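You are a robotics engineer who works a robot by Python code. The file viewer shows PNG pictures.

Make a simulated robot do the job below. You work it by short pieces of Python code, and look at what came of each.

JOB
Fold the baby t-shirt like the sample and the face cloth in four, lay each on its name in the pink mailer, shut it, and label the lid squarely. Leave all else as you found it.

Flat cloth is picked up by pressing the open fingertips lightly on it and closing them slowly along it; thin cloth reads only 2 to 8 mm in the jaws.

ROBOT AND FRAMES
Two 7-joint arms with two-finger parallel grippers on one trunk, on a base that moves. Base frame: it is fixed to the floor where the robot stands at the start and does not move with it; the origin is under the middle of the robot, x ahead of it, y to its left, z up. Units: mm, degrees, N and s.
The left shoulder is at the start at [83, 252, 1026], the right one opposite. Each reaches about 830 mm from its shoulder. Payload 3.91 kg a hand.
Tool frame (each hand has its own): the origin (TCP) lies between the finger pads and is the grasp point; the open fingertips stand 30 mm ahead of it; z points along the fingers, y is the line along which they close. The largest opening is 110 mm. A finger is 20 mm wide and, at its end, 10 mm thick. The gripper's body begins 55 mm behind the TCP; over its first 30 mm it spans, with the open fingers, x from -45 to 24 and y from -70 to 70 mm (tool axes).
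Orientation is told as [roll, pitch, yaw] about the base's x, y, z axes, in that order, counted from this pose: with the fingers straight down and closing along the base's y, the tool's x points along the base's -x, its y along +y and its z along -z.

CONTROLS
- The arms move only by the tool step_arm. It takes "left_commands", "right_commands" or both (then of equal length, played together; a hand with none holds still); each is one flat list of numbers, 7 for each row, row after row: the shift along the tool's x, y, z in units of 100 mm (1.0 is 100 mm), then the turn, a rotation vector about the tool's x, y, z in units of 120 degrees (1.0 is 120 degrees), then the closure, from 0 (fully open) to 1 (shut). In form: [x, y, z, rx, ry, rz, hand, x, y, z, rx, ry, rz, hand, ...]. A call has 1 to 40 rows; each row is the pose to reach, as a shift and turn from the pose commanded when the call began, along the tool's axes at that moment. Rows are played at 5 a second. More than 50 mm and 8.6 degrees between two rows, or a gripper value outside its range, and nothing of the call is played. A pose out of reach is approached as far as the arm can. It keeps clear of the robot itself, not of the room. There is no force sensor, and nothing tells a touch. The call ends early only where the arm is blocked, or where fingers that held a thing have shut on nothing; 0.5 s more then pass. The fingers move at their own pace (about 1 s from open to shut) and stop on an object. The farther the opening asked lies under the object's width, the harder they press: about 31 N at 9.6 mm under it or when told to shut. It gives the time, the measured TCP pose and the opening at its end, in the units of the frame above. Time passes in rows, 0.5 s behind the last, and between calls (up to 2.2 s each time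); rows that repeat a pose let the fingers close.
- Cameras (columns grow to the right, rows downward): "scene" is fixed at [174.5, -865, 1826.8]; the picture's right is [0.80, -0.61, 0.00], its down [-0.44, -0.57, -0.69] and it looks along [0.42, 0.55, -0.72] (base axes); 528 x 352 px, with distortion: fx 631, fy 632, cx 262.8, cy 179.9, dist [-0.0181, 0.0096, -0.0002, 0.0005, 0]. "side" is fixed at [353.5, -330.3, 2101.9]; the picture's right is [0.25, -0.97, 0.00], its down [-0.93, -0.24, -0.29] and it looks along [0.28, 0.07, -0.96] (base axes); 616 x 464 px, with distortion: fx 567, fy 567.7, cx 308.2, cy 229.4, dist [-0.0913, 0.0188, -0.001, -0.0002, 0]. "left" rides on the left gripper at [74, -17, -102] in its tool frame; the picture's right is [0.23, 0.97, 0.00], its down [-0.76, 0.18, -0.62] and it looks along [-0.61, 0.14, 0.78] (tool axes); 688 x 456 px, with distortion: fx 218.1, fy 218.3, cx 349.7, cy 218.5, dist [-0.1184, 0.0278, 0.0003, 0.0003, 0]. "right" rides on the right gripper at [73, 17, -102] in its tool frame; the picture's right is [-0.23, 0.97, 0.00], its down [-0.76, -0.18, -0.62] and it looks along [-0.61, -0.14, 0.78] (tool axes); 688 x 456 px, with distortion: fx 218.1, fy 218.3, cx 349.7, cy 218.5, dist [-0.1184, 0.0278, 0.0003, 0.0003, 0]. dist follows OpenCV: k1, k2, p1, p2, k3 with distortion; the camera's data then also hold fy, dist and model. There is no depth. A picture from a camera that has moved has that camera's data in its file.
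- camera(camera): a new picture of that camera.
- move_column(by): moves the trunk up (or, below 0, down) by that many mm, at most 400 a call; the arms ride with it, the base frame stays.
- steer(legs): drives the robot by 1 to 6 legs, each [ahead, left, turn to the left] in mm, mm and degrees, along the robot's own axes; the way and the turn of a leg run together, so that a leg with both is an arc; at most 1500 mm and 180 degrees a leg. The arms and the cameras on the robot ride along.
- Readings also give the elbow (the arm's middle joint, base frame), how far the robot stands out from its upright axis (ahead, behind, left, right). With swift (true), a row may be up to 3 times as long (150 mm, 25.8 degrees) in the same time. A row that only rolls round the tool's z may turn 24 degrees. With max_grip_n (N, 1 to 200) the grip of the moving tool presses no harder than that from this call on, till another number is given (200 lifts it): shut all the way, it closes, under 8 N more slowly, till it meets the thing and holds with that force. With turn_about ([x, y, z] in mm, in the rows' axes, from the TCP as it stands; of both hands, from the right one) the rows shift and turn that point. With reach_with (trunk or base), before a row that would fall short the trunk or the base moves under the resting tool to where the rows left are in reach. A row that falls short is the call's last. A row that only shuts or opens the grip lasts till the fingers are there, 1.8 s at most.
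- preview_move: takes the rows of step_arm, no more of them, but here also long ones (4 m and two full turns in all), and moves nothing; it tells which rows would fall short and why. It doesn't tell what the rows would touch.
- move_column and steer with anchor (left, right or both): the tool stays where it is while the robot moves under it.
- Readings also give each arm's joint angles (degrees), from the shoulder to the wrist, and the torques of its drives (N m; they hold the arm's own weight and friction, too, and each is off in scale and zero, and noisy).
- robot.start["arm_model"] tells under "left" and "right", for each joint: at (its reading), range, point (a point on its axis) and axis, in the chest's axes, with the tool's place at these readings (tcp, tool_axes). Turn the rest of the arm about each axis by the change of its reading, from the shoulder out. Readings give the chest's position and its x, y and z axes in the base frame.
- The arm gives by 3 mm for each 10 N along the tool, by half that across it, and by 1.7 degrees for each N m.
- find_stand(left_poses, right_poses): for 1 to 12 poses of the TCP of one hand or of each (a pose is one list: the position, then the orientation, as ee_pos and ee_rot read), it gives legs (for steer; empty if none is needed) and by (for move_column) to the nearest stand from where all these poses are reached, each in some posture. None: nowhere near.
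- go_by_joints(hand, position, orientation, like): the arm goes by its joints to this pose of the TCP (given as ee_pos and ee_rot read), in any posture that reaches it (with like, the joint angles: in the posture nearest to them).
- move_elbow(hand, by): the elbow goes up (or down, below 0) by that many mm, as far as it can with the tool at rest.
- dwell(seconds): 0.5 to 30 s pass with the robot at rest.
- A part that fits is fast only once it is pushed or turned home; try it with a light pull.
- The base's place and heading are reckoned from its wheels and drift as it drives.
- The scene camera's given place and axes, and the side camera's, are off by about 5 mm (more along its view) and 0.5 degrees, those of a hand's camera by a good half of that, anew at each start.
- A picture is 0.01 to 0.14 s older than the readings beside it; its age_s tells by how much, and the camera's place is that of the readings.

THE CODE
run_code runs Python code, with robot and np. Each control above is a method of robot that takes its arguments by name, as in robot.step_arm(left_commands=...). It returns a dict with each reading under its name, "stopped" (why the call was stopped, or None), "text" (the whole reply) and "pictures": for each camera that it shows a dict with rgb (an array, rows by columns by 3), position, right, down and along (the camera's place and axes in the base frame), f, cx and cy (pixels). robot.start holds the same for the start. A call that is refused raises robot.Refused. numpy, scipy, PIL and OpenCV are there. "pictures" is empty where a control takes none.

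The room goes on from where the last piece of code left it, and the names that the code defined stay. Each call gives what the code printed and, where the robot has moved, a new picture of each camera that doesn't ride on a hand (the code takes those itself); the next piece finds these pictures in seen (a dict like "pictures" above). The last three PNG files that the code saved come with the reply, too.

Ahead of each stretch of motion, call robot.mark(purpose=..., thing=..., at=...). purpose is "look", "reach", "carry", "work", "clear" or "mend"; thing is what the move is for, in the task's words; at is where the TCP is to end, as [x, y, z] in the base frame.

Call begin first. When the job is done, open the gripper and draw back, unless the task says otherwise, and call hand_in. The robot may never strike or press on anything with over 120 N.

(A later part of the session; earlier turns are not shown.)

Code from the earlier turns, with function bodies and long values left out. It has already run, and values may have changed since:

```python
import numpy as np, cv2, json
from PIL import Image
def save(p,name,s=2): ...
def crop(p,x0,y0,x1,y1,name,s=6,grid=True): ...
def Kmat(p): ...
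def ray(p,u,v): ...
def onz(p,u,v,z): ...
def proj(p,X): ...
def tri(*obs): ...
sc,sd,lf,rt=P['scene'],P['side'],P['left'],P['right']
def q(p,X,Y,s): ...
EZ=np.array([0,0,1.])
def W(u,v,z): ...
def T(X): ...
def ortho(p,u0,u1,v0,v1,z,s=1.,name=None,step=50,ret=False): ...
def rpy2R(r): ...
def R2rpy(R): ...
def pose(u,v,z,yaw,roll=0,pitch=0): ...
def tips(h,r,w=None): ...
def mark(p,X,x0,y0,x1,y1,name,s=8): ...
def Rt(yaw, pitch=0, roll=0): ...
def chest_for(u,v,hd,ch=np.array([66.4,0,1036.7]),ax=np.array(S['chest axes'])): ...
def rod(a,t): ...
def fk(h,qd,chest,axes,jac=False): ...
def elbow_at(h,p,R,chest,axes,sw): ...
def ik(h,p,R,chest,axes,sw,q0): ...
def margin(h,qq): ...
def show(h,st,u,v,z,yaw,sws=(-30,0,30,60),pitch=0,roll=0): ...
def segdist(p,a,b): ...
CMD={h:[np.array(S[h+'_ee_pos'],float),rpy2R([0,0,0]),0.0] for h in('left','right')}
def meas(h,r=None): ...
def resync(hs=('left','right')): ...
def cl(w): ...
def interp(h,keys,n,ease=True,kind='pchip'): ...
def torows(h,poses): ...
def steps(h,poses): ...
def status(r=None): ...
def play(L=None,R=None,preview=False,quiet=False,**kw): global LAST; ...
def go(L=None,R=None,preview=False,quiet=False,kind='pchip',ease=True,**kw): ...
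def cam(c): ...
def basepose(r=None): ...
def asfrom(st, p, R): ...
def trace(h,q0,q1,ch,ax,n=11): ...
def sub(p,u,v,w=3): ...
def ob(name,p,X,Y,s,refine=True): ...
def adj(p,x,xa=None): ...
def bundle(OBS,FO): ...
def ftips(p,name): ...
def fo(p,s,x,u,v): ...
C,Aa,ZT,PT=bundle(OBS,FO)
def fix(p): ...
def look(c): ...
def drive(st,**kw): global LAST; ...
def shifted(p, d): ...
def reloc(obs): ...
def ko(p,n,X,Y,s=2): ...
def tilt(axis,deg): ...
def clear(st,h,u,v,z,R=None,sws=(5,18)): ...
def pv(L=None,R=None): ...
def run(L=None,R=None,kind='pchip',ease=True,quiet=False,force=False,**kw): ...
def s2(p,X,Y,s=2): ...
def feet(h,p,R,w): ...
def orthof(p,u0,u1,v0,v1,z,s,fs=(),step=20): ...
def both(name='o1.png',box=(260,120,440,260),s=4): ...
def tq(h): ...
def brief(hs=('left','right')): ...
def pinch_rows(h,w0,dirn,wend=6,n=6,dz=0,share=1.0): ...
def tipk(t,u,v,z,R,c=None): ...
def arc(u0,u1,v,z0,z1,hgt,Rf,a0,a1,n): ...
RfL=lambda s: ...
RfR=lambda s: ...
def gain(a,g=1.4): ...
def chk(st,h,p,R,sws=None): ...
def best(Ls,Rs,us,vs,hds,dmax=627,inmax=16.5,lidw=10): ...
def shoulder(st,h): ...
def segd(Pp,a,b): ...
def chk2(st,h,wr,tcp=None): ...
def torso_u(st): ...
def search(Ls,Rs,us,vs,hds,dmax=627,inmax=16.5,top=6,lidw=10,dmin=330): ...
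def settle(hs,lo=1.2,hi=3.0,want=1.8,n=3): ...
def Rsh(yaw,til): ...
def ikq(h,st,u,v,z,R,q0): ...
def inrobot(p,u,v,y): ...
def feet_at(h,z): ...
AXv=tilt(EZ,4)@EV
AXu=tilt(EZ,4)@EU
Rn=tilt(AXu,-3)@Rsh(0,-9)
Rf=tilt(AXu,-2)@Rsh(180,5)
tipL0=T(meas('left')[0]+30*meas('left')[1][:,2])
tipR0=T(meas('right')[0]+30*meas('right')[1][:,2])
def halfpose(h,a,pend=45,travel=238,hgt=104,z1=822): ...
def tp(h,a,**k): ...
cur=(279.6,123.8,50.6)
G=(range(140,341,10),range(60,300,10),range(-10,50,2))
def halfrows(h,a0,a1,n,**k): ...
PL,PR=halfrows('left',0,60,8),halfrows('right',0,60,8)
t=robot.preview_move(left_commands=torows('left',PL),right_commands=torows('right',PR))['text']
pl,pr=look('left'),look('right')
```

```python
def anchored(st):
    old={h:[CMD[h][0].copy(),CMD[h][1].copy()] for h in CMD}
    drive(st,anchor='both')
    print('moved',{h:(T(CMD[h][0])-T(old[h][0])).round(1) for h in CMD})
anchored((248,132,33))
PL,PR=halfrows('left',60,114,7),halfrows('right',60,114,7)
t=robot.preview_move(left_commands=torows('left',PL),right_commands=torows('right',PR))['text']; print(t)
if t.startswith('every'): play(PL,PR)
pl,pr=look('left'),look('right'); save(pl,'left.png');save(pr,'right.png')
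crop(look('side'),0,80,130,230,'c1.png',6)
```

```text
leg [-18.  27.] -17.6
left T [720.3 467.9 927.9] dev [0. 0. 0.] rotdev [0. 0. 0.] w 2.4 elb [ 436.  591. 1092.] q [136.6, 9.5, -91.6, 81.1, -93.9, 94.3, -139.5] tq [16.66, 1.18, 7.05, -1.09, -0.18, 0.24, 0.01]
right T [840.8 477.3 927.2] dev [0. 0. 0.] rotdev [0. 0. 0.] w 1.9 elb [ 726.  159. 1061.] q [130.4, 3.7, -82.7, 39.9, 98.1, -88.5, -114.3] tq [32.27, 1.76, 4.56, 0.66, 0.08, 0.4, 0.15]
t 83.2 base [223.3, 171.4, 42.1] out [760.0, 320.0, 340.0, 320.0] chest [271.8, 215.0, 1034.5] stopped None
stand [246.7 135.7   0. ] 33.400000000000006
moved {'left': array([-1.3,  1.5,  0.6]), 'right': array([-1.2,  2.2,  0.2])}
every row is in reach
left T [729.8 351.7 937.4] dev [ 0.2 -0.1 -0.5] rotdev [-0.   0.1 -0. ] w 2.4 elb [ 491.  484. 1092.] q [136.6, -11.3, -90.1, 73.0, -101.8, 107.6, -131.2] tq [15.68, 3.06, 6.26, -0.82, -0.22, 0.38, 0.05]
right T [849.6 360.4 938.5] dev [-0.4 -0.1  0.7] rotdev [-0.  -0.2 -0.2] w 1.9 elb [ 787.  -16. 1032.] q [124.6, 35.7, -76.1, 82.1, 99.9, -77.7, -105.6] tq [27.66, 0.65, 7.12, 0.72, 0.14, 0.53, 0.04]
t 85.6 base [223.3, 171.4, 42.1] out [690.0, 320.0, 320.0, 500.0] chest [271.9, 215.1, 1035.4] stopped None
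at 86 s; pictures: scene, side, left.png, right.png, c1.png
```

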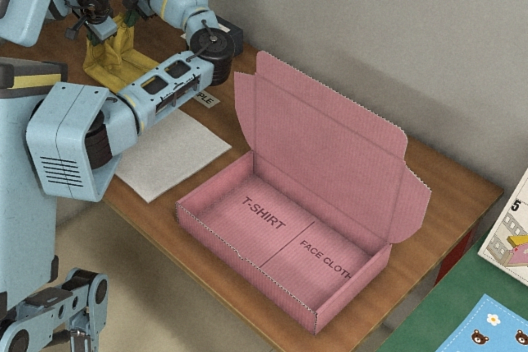

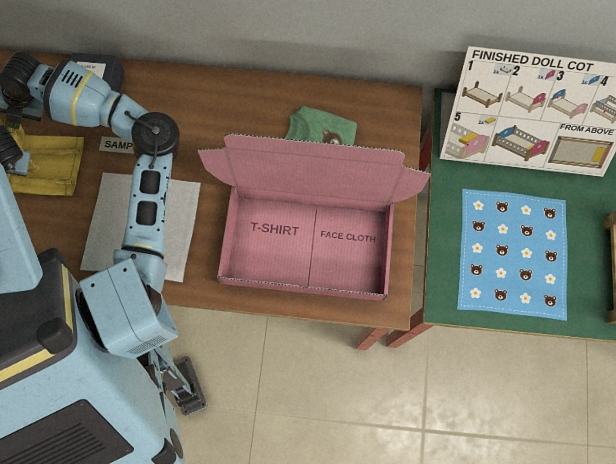

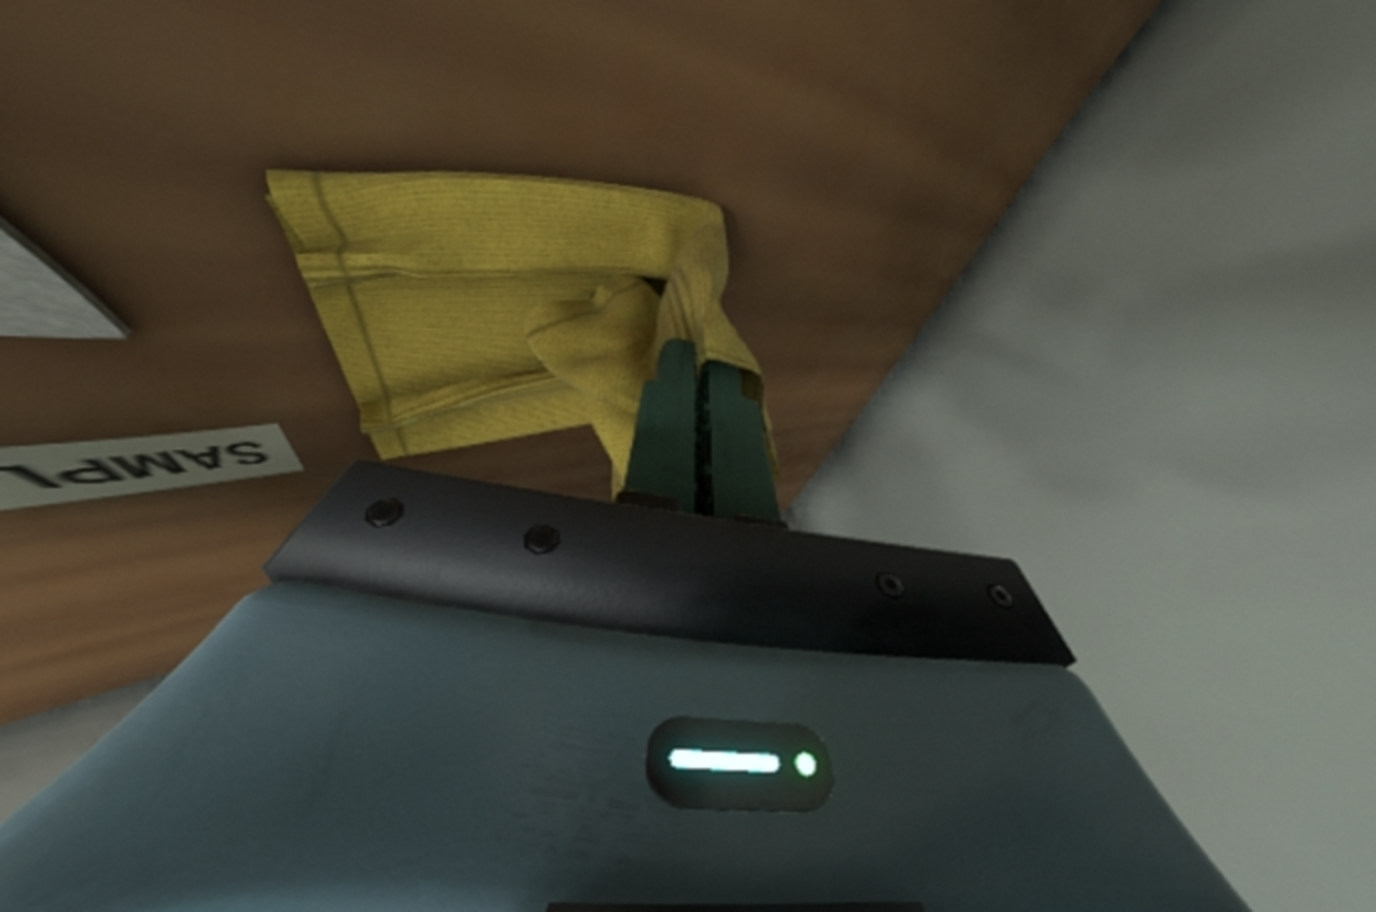

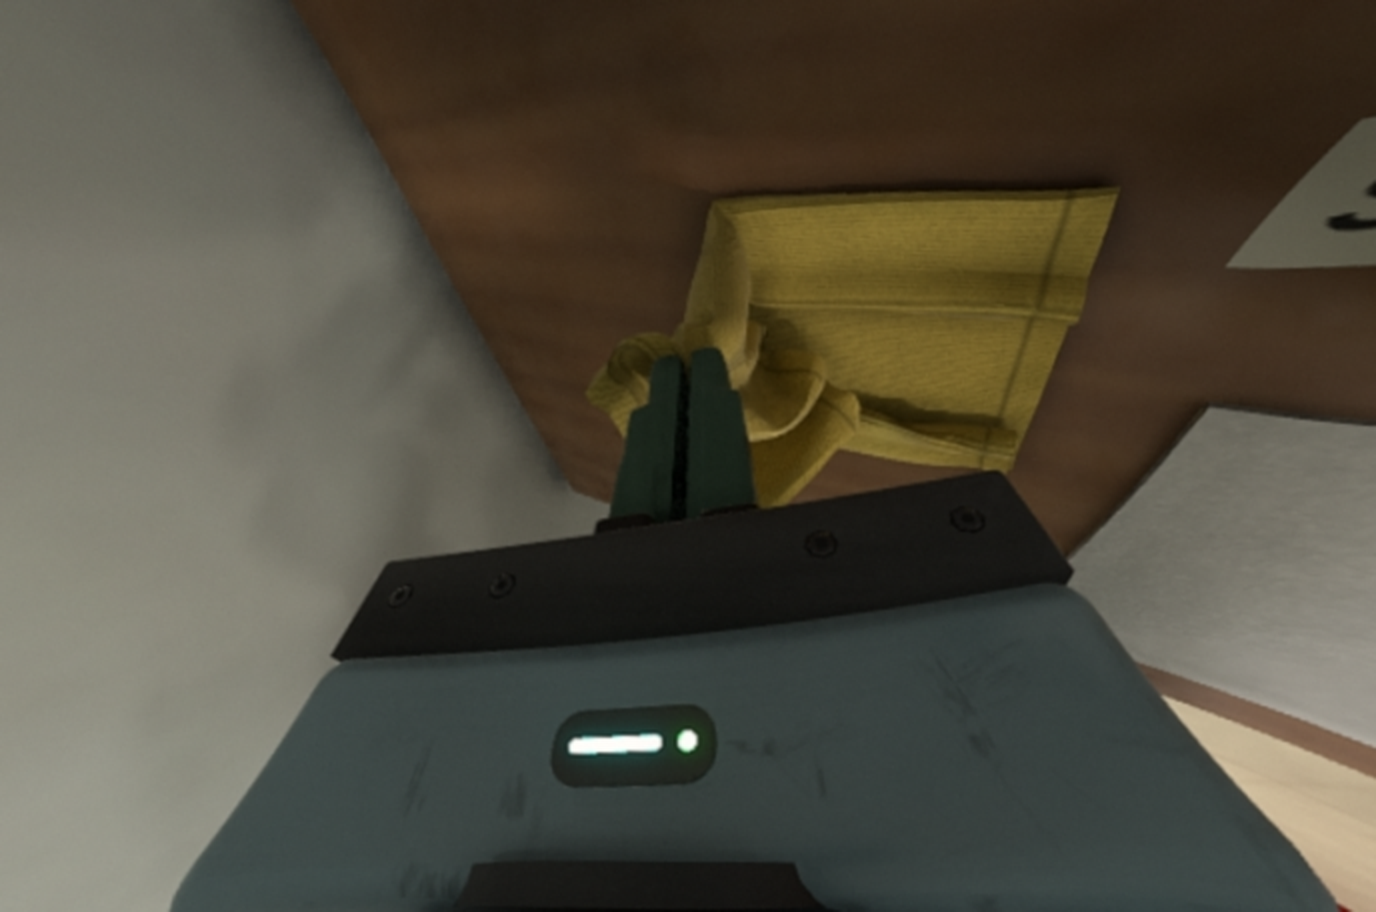

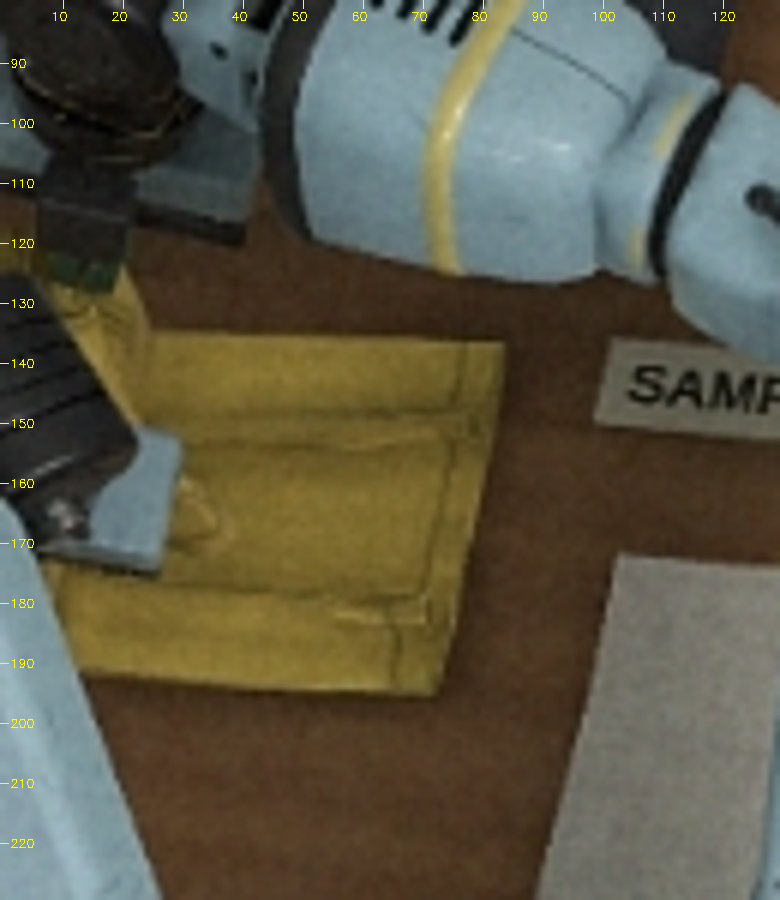

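```python
for p,pts in[(pl,[(267,170,803),(718,205,806),(384,460,804)]),(pr,[(1119,187,803),(713,203,806),(1010,470,804)])]:
    X=[T(onz(*q(p,a,b,2),z)) for a,b,z in pts]; print(X,'hem-fold',np.linalg.norm(X[1]-X[0]).round(),'tip-fold',np.linalg.norm(T(meas(p['name'])[0]+30*meas(p['name'])[1][:,2])-X[1]).round())
G=(range(160,301,10),range(160,320,10),range(-10,20,2))
def hp2(h,a,pend=54,travel=238,z1=824):
    p,R=halfpose(h,a,travel=238); tip=p+30*R[:,2]; s=max(0,(a-114)/66)
    R=tilt(AXu,(pend-45)*s)@R; tip=tip-AXv*(travel-238)*s+EZ*(z1-822)*s
    return tip-30*R[:,2],R
def tp2(h,a,**k): p,R=hp2(h,a,**k); return (*T(p),R)
res=search([tp2('left',a) for a in(114,150,180)],[tp2('right',a) for a in(114,150,180)],*G,top=4)
st=res[0][1]
for a in (114,150,180):
    print(a,ikq('left',st,*tp2('left',a),[130,10,-90,85,-100,105,-120]),ikq('right',st,*tp2('right',a),[120,10,-80,60,100,-70,-110]))
```

```text
[array([721. , 240.7, 803. ]), array([716.2, 423.6, 806. ]), array([881.9, 246.7, 804. ])] hem-fold 183.0 tip-fold 121.0
[array([876.7, 248.8, 803. ]), array([867.9, 412. , 806. ]), array([722.4, 240. , 804. ])] hem-fold 163.0 tip-fold 115.0
(128, (240, 260, -2), [[455, 128, 390, -12], [514, 229, 288, 5], [554, 283, 247, 15], [624, 621, 230, 14], [590, 725, 144, -4], [586, 755, 122, -9]])
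(126, (240, 280, -4), [[457, 126, 390, -11], [519, 228, 288, 6], [560, 282, 247, 16], [625, 612, 242, 14], [594, 713, 158, -3], [592, 741, 136, -8]])
(125, (250, 260, -4), [[437, 125, 390, -15], [498, 226, 288, 2], [538, 280, 247, 12], [624, 622, 229, 16], [590, 726, 142, -2], [586, 756, 121, -7]])
(125, (250, 270, -4), [[443, 125, 390, -13], [505, 226, 288, 4], [546, 280, 247, 14], [620, 625, 226, 14], [587, 725, 144, -3], [584, 754, 123, -8]])
n 369
114 (array([141.,  17., -95., 101., -85., 113., -95.]), np.float64(0.1)) (array([ 133.,   -9.,  -91.,   39.,  122.,  -80., -141.]), np.float64(0.1))
150 (array([133.,  -0., -98.,  85., -92., 124., -97.]), np.float64(0.1)) (array([ 127.,    9.,  -95.,   58.,  133.,  -65., -149.]), np.float64(0.1))
180 (array([ 125.,  -10., -104.,   72., -100.,  129., -101.]), np.float64(0.1)) (array([ 120.,   14.,  -97.,   59.,  145.,  -58., -164.]), np.float64(0.1))
at 86 s; pictures: none, as the robot has not moved
```

```python
st=(240,262,-2); c0=(246.7,135.7,33.4)
for s in (0,.25,.5,.75,1):
    m=tuple(np.array(c0)+(np.array(st)-c0)*s)
    print(np.round(m),[np.round(chk2(m,h,T(meas(h)[0]-190*meas(h)[1][:,2]))[:4]).tolist() for h in('left','right')])
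ch,ax=chest_for(*st)
for a in (114,150,180):
    for sw in (20,35,50):
        p,R=hp2('left',a); o=ik('left',p,R,ch,ax,sw,np.array([130,10,-90,85,-100,105,-110.])); print(a,sw,o[0].round(0))
```

```text
[247. 136.  33.] [[550.0, 212.0, 390.0, 17.0], [520.0, 719.0, 99.0, -32.0]]
[245. 167.  25.] [[524.0, 179.0, 390.0, 9.0], [543.0, 708.0, 110.0, -22.0]]
[243. 199.  16.] [[500.0, 155.0, 390.0, 2.0], [568.0, 691.0, 133.0, -11.0]]
[242. 230.   7.] [[477.0, 138.0, 390.0, -5.0], [595.0, 665.0, 171.0, 0.0]]
[240. 262.  -2.] [[456.0, 128.0, 390.0, -12.0], [622.0, 623.0, 228.0, 13.0]]
114 20 [ 147.   16. -102.  101.  -81.  107.  -96.]
114 35 [ 158.   12. -115.  101.  -72.   96.  -99.]
114 50 [ 167.    6. -127.  101.  -63.   85. -104.]
150 20 [ 138.   -2. -104.   84.  -86.  118.  -97.]
150 35 [ 147.   -5. -115.   84.  -76.  108.  -99.]
150 50 [ 155.  -10. -126.   84.  -66.   98. -102.]
180 20 [ 129.  -12. -110.   71.  -93.  125. -101.]
180 35 [ 137.  -15. -121.   71.  -81.  116. -101.]
180 50 [ 144.  -20. -131.   71.  -70.  107. -103.]
at 86 s; pictures: none, as the robot has not moved
```

```python
anchored((246,260,-3))
def rows2(h,n,**k):
    out=[]; p0,R0_=hp2(h,114,**k); off=CMD[h][0]-p0
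    for i in range(1,n+1):
        s=i/n; s=0.5*(s+(3*s*s-2*s**3)); p,R=hp2(h,114+66*s,**k); out.append((p+off*(1-s),R,1.0))
    return out
for pe in (54,50,45,40):
    PL,PR=rows2('left',9,pend=pe,travel=242),rows2('right',9,pend=pe,travel=238)
    print(pe,robot.preview_move(left_commands=torows('left',PL),right_commands=torows('right',PR))['text'][:260])
pl,pr=look('left'),look('right'); save(pl,'left.png');save(pr,'right.png')
```

```text
leg [ 33. 122.] -36.4
left T [732.  343.7 937.6] dev [0. 0. 0.] rotdev [0. 0. 0.] w 2.4 elb [ 666.  563. 1106.] q [139.6, 19.1, -93.3, 103.4, -85.3, 115.4, -93.7] tq [14.62, 1.23, 6.95, -1.13, -0.05, 0.56, 0.0]
right T [852.  350.5 938. ] dev [0. 0. 0.] rotdev [0. 0. 0.] w 1.9 elb [ 637.   72. 1049.] q [127.8, -11.1, -74.9, 38.1, 104.7, -86.0, -137.8] tq [30.25, 1.26, 4.24, 1.26, 0.3, 0.44, 0.07]
t 92.2 base [206.6, 293.5, 4.8] out [720.0, 320.0, 390.0, 320.0] chest [270.7, 299.2, 1034.0] stopped None
stand [248.6 258.9   0. ] -3.8999999999999995
moved {'left': array([ 2.4, -8.1, -0.3]), 'right': array([  2. , -10. ,   0.2])}
54 left hand would fall short: row 9 (row 9: the arm would meet the robot's body; short by 7.0 mm and 1.0 degrees; the last pose is in reach with the trunk moved by 50.0 mm; with reach_with the robot looks for a place from which the rows are in reach)
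50 every row is in reach
45 every row is in reach
40 every row is in reach
at 93 s; pictures: scene, side, left.png, right.png
```

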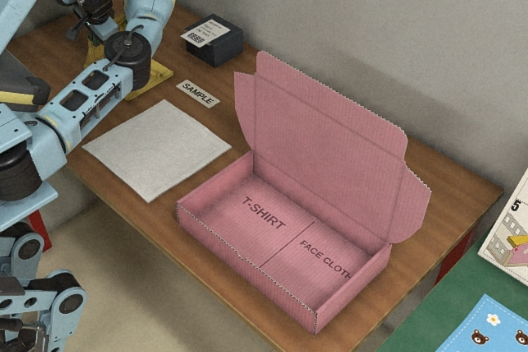

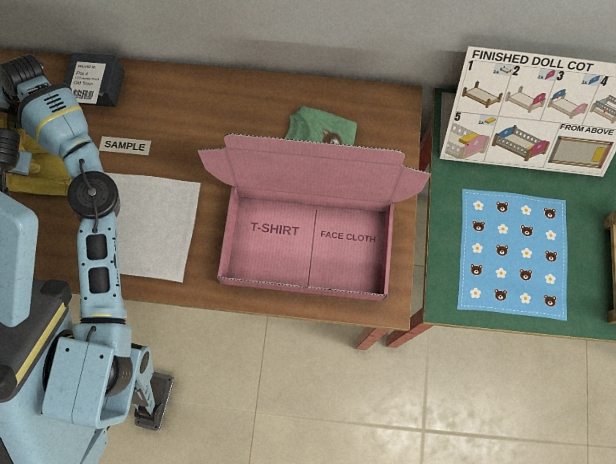

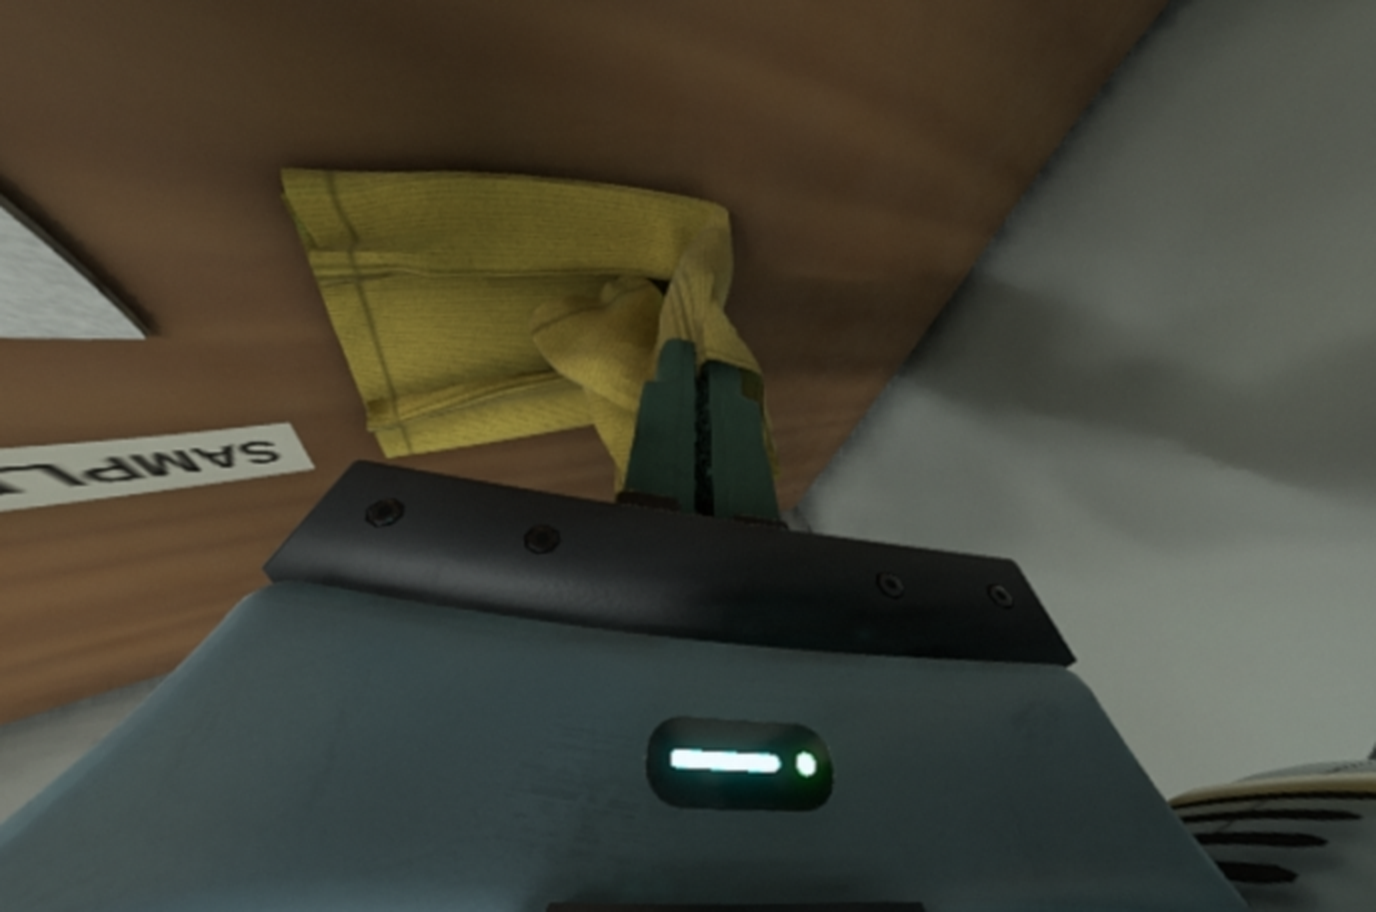

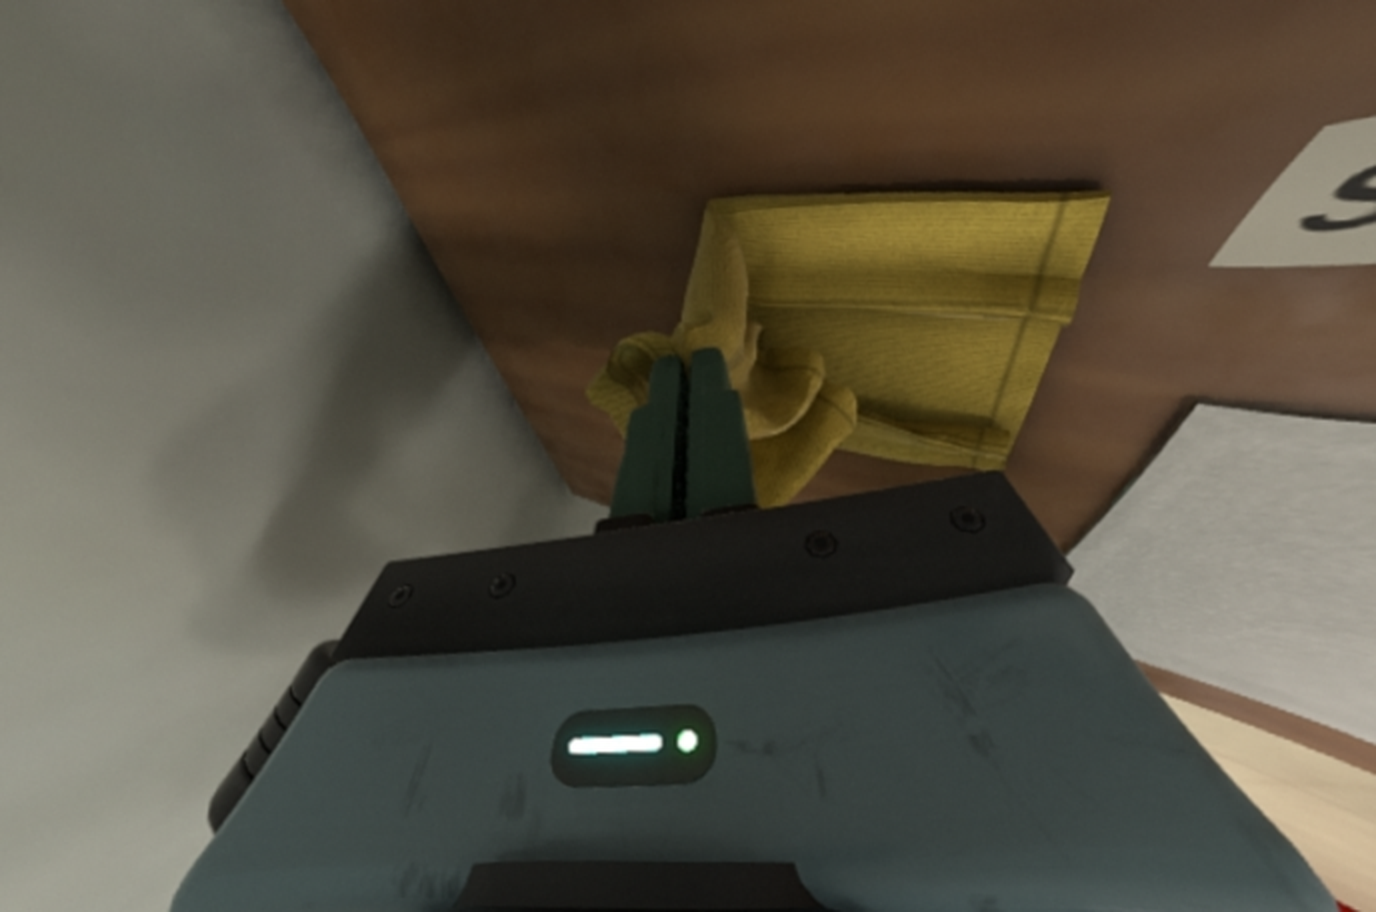

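```python
hL=T(onz(*q(pl,281,169,2),803)); hR=T(onz(*q(pr,1109,196,2),803)); print(hL,hR)
dL=hL-np.array([721,240.7,803]); dR=hR-np.array([876.7,248.8,803])
def rows3(h,n,d,**k):
    rows=rows2(h,n,**k); return [(p+W(d[0],d[1],0)*(i+1)/n,R,c) for i,(p,R,c) in enumerate(rows)]
PL,PR=rows3('left',9,dL,pend=48,travel=240),rows3('right',9,dR,pend=52,travel=238)
t=robot.preview_move(left_commands=torows('left',PL),right_commands=torows('right',PR))['text']; print(t)
if t.startswith('every'): play(PL,PR)
pl,pr=look('left'),look('right'); save(pl,'left.png');save(pr,'right.png')
ps=look('scene'); crop(ps,60,10,220,130,'c1.png',7)
```

```text
[720.  236.8 803. ] [874.3 238.8 803. ]
every row is in reach
left T [734.8 266.9 844.3] dev [ 0.5 -0.2  0.5] rotdev [-0.3  0.1  0.1] w 2.4 elb [ 654.  398. 1103.] q [141.6, -10.2, -120.4, 79.5, -76.3, 109.2, -96.2] tq [14.93, 3.23, 5.23, -2.11, -0.05, 0.79, 0.02]
right T [853.3 270.6 841.7] dev [ 0.1  0.1 -0.3] rotdev [ 0.2 -0.2 -0. ] w 1.9 elb [626. -53. 928.] q [105.8, 10.3, -65.6, 59.7, 110.7, -72.0, -151.7] tq [30.96, -0.75, 5.67, 2.47, 0.38, 0.44, 0.08]
t 95.1 base [206.7, 293.6, 4.8] out [730.0, 320.0, 320.0, 360.0] chest [270.9, 299.2, 1033.6] stopped None
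at 95 s; pictures: scene, side, left.png, right.png, c1.png
```

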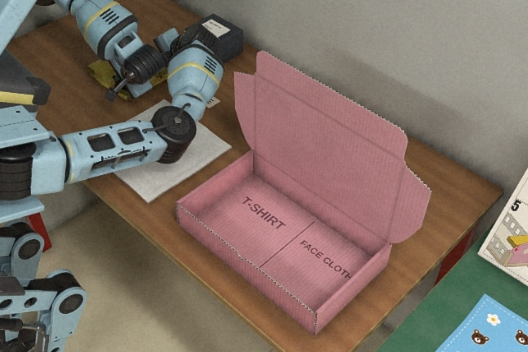

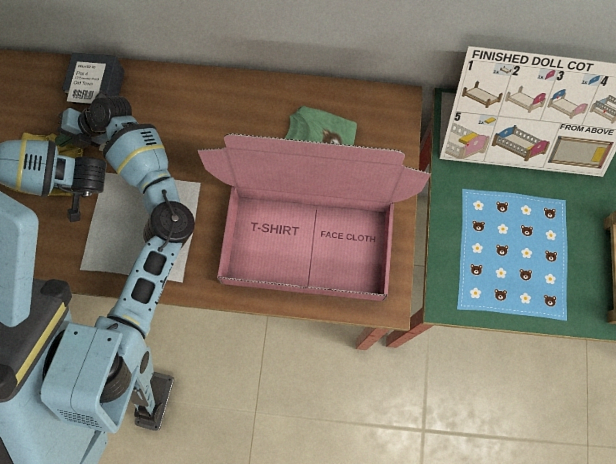

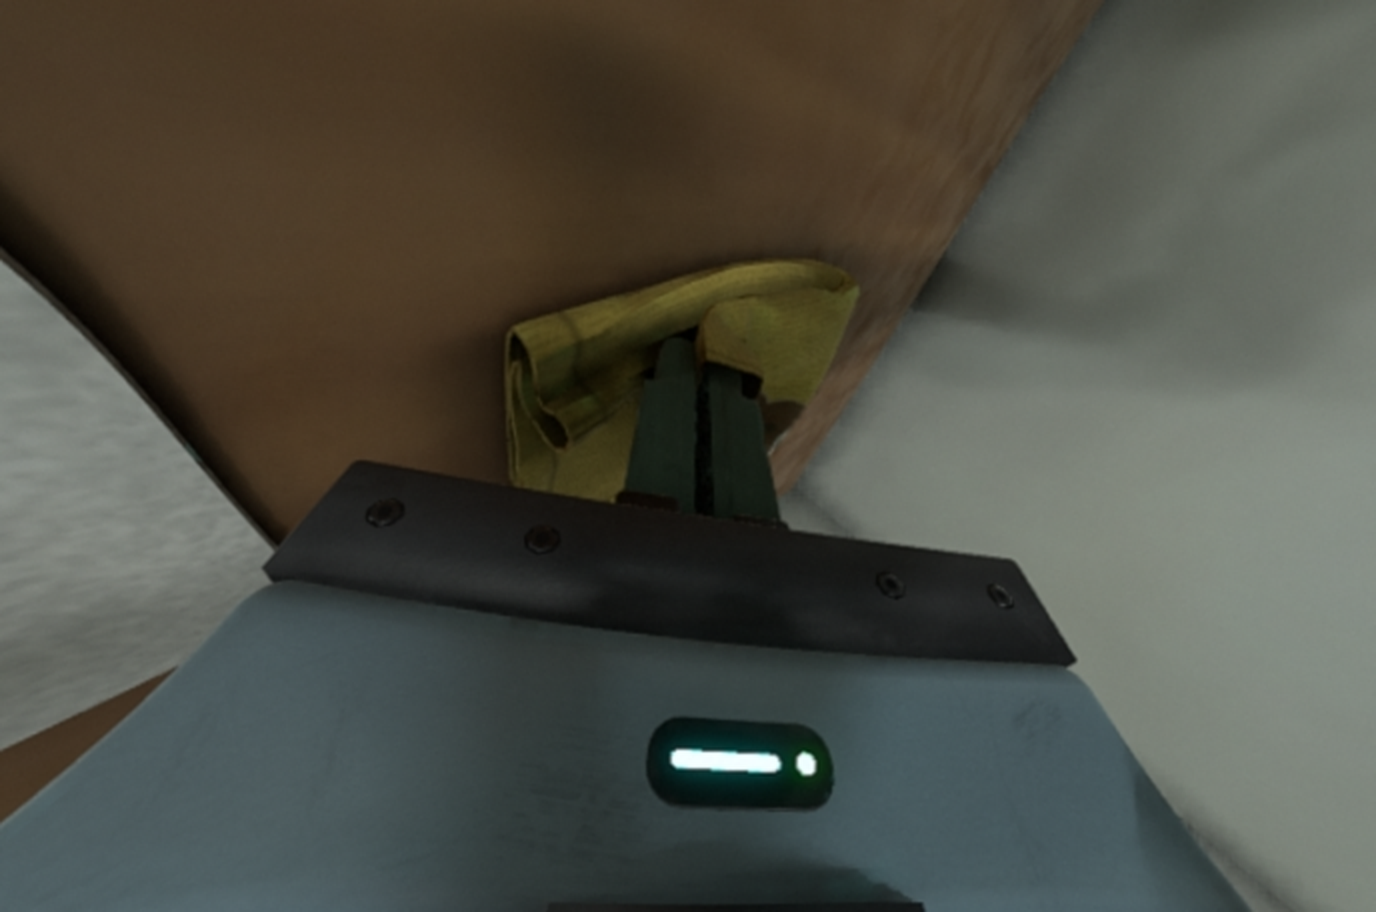

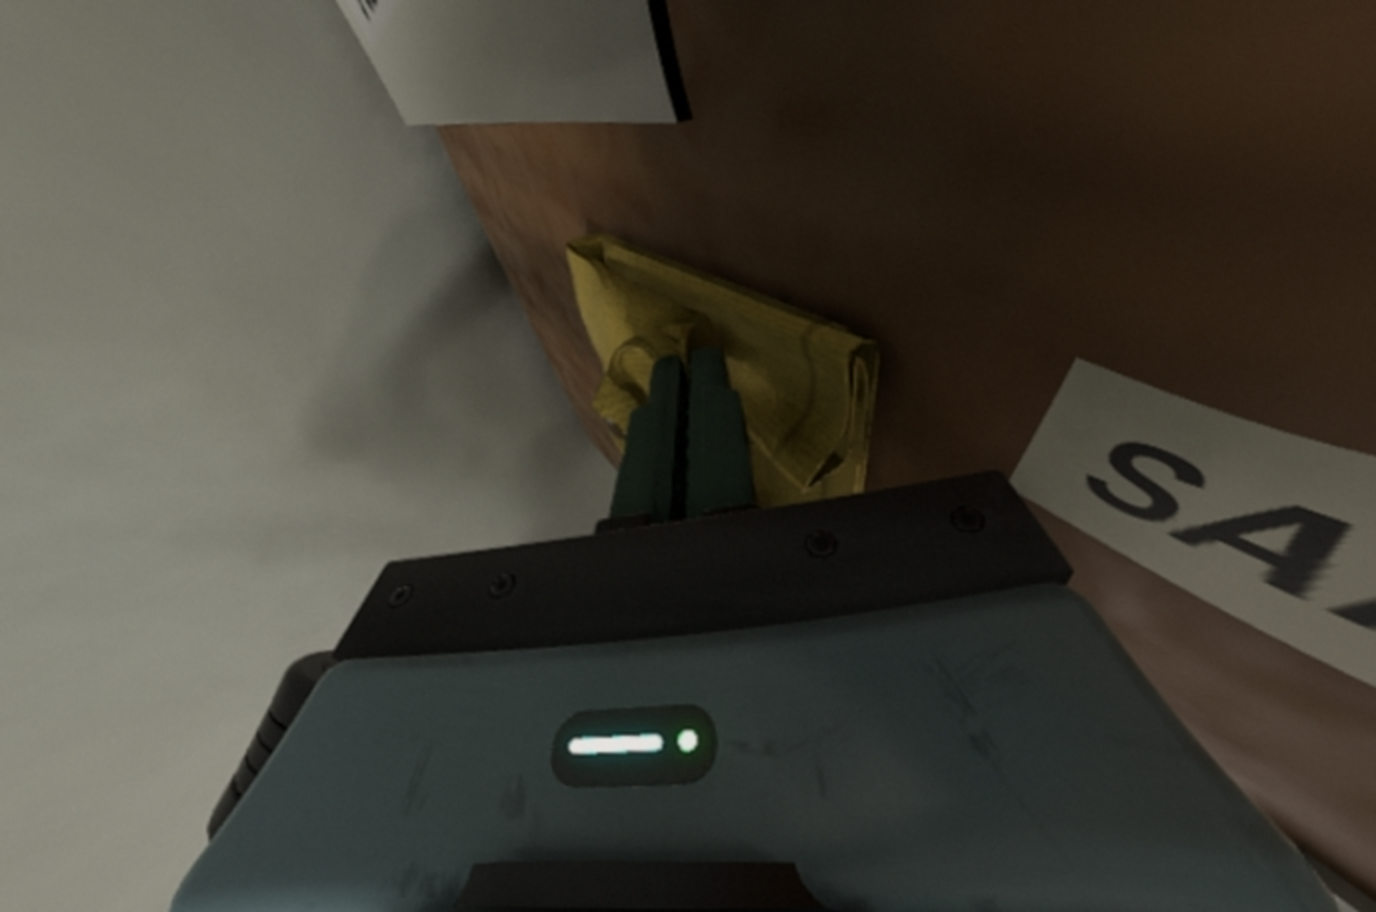

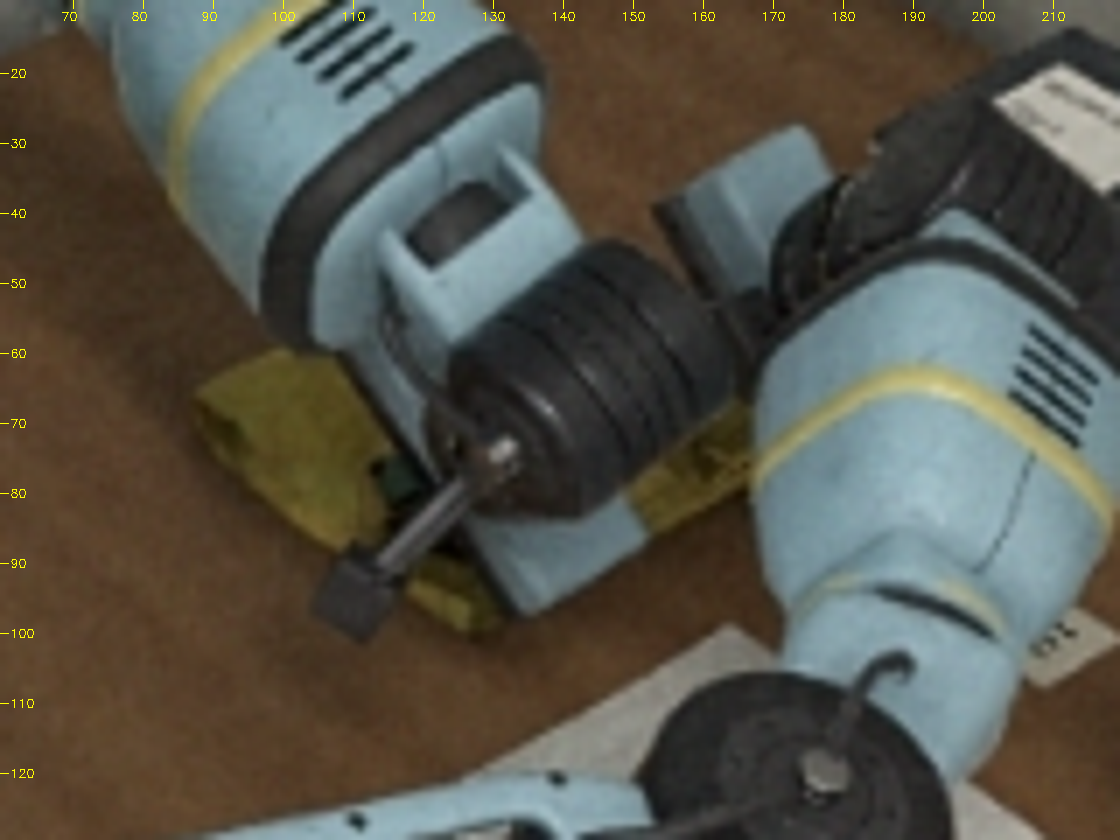

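```python
print('cam',T(pr['position']))
d4=reloc([ko(pr,'sFL',1077,359)]+[(pr,PT['sNL'],*q(pr,1009,476,2)[1:])]) if False else None
print('card',T(onz(*q(pr,1077,359,2),799)),T(PT['sFL']))
for X,Y in [(408,125),(680,121),(692,119),(335,0),(648,0)]: print([T(onz(*q(pr,X,Y,2),z)) for z in (873,876)])
sd2=look('side'); a=np.hstack([sd['rgb'][45:115,55:130],sd2['rgb'][45:115,55:130]]); Image.fromarray(cv2.resize(a,None,fx=8,fy=8,interpolation=cv2.INTER_CUBIC)).save('c1.png')
a=np.hstack([sc['rgb'][5:75,175:250],ps['rgb'][5:75,175:250]]); Image.fromarray(cv2.resize(a,None,fx=8,fy=8,interpolation=cv2.INTER_CUBIC)).save('c2.png')
```

```text
cam [942.7 189.  881.9]
card [888.7 198.  799. ] [889.1 199.6 797.5]
[array([940.4, 255.3, 873. ]), array([941.2, 233. , 876. ])]
[array([940.3, 201.7, 873. ]), array([941.1, 197.4, 876. ])]
[array([940.4, 201.1, 873. ]), array([941.1, 197. , 876. ])]
[array([951.4, 258.1, 873. ]), array([948.5, 234.9, 876. ])]
[array([943.3, 202.1, 873. ]), array([943.1, 197.7, 876. ])]
at 95 s; pictures: c1.png, c2.png
```

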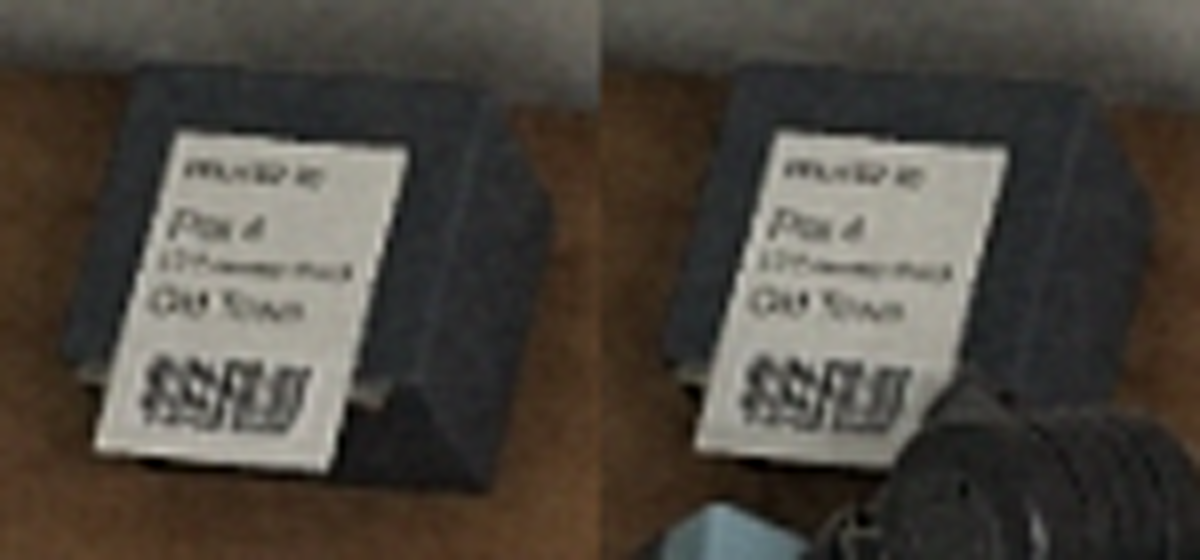

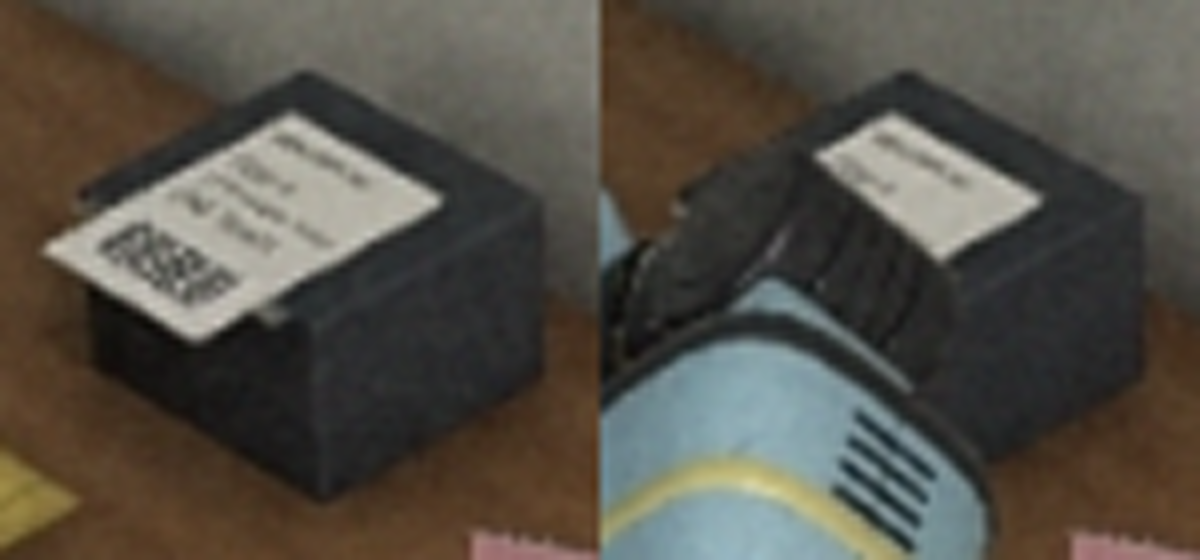

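```python
print([T(onz(*q(pl,858,287,2),z)) for z in (808,815)],[T(onz(*q(pr,600,236,2),z)) for z in (803,808)])
tL=T(CMD['left'][0]+30*CMD['left'][1][:,2]); tR=T(CMD['right'][0]+30*CMD['right'][1][:,2]); RL_,RR_=CMD['left'][1],CMD['right'][1]
robot.mark(purpose='clear',thing='baby t-shirt',at=[float(x) for x in W(738,240,920)])
run(L=[tipk(2,tL[0],tL[1]-2,tL[2],RL_,cl(14)),tipk(7,tL[0]+1,tL[1]-38,tL[2]+24,tilt(AXu,-12)@RL_,cl(16)),tipk(13,tL[0]-8,tL[1]-45,tL[2]+85,tilt(AXu,-30)@RL_,cl(30))],
    R=[tipk(2,tR[0],tR[1]-2,tR[2],RR_,cl(14)),tipk(7,tR[0]-2,tR[1]-38,tR[2]+24,tilt(AXu,-8)@RR_,cl(16)),tipk(13,tR[0]-5,tR[1]-50,tR[2]+85,tilt(AXu,-30)@RR_,cl(30))])
pl,pr=look('left'),look('right'); save(pl,'left.png');save(pr,'right.png')
a=orthof(pl,680,920,190,450,815,2.8); b=orthof(pr,680,920,190,450,815,2.8)
Image.fromarray(gain(np.hstack([a,b]),1.3)).save('o1.png')
```

```text
[array([743.8, 460.7, 808. ]), array([736.3, 437.8, 815. ])] [array([874. , 380.5, 803. ]), array([878.4, 368.4, 808. ])]
left T [725.1 234.8 936.5] dev [-0.3 -0.1 -0.7] rotdev [ 0.1 -0.  -0.1] w 29.7 elb [ 650.  476. 1161.] q [150.2, 3.9, -103.5, 91.2, -73.3, 97.0, -91.3] tq [15.19, 3.49, 6.49, -2.44, -0.17, 0.36, 0.06]
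right T [847.4 232.6 936.6] dev [0.1 0.  0.1] rotdev [ 0.  -0.1 -0.2] w 30.5 elb [ 642.  -37. 1041.] q [126.4, 7.7, -75.4, 59.2, 104.0, -91.1, -135.4] tq [29.93, 0.95, 6.48, 0.99, 0.24, 0.33, 0.09]
t 98.9 base [206.6, 293.5, 4.8] out [720.0, 320.0, 320.0, 340.0] chest [270.9, 298.9, 1033.8] stopped None
at 99 s; pictures: scene, side, left.png, right.png, o1.png
```

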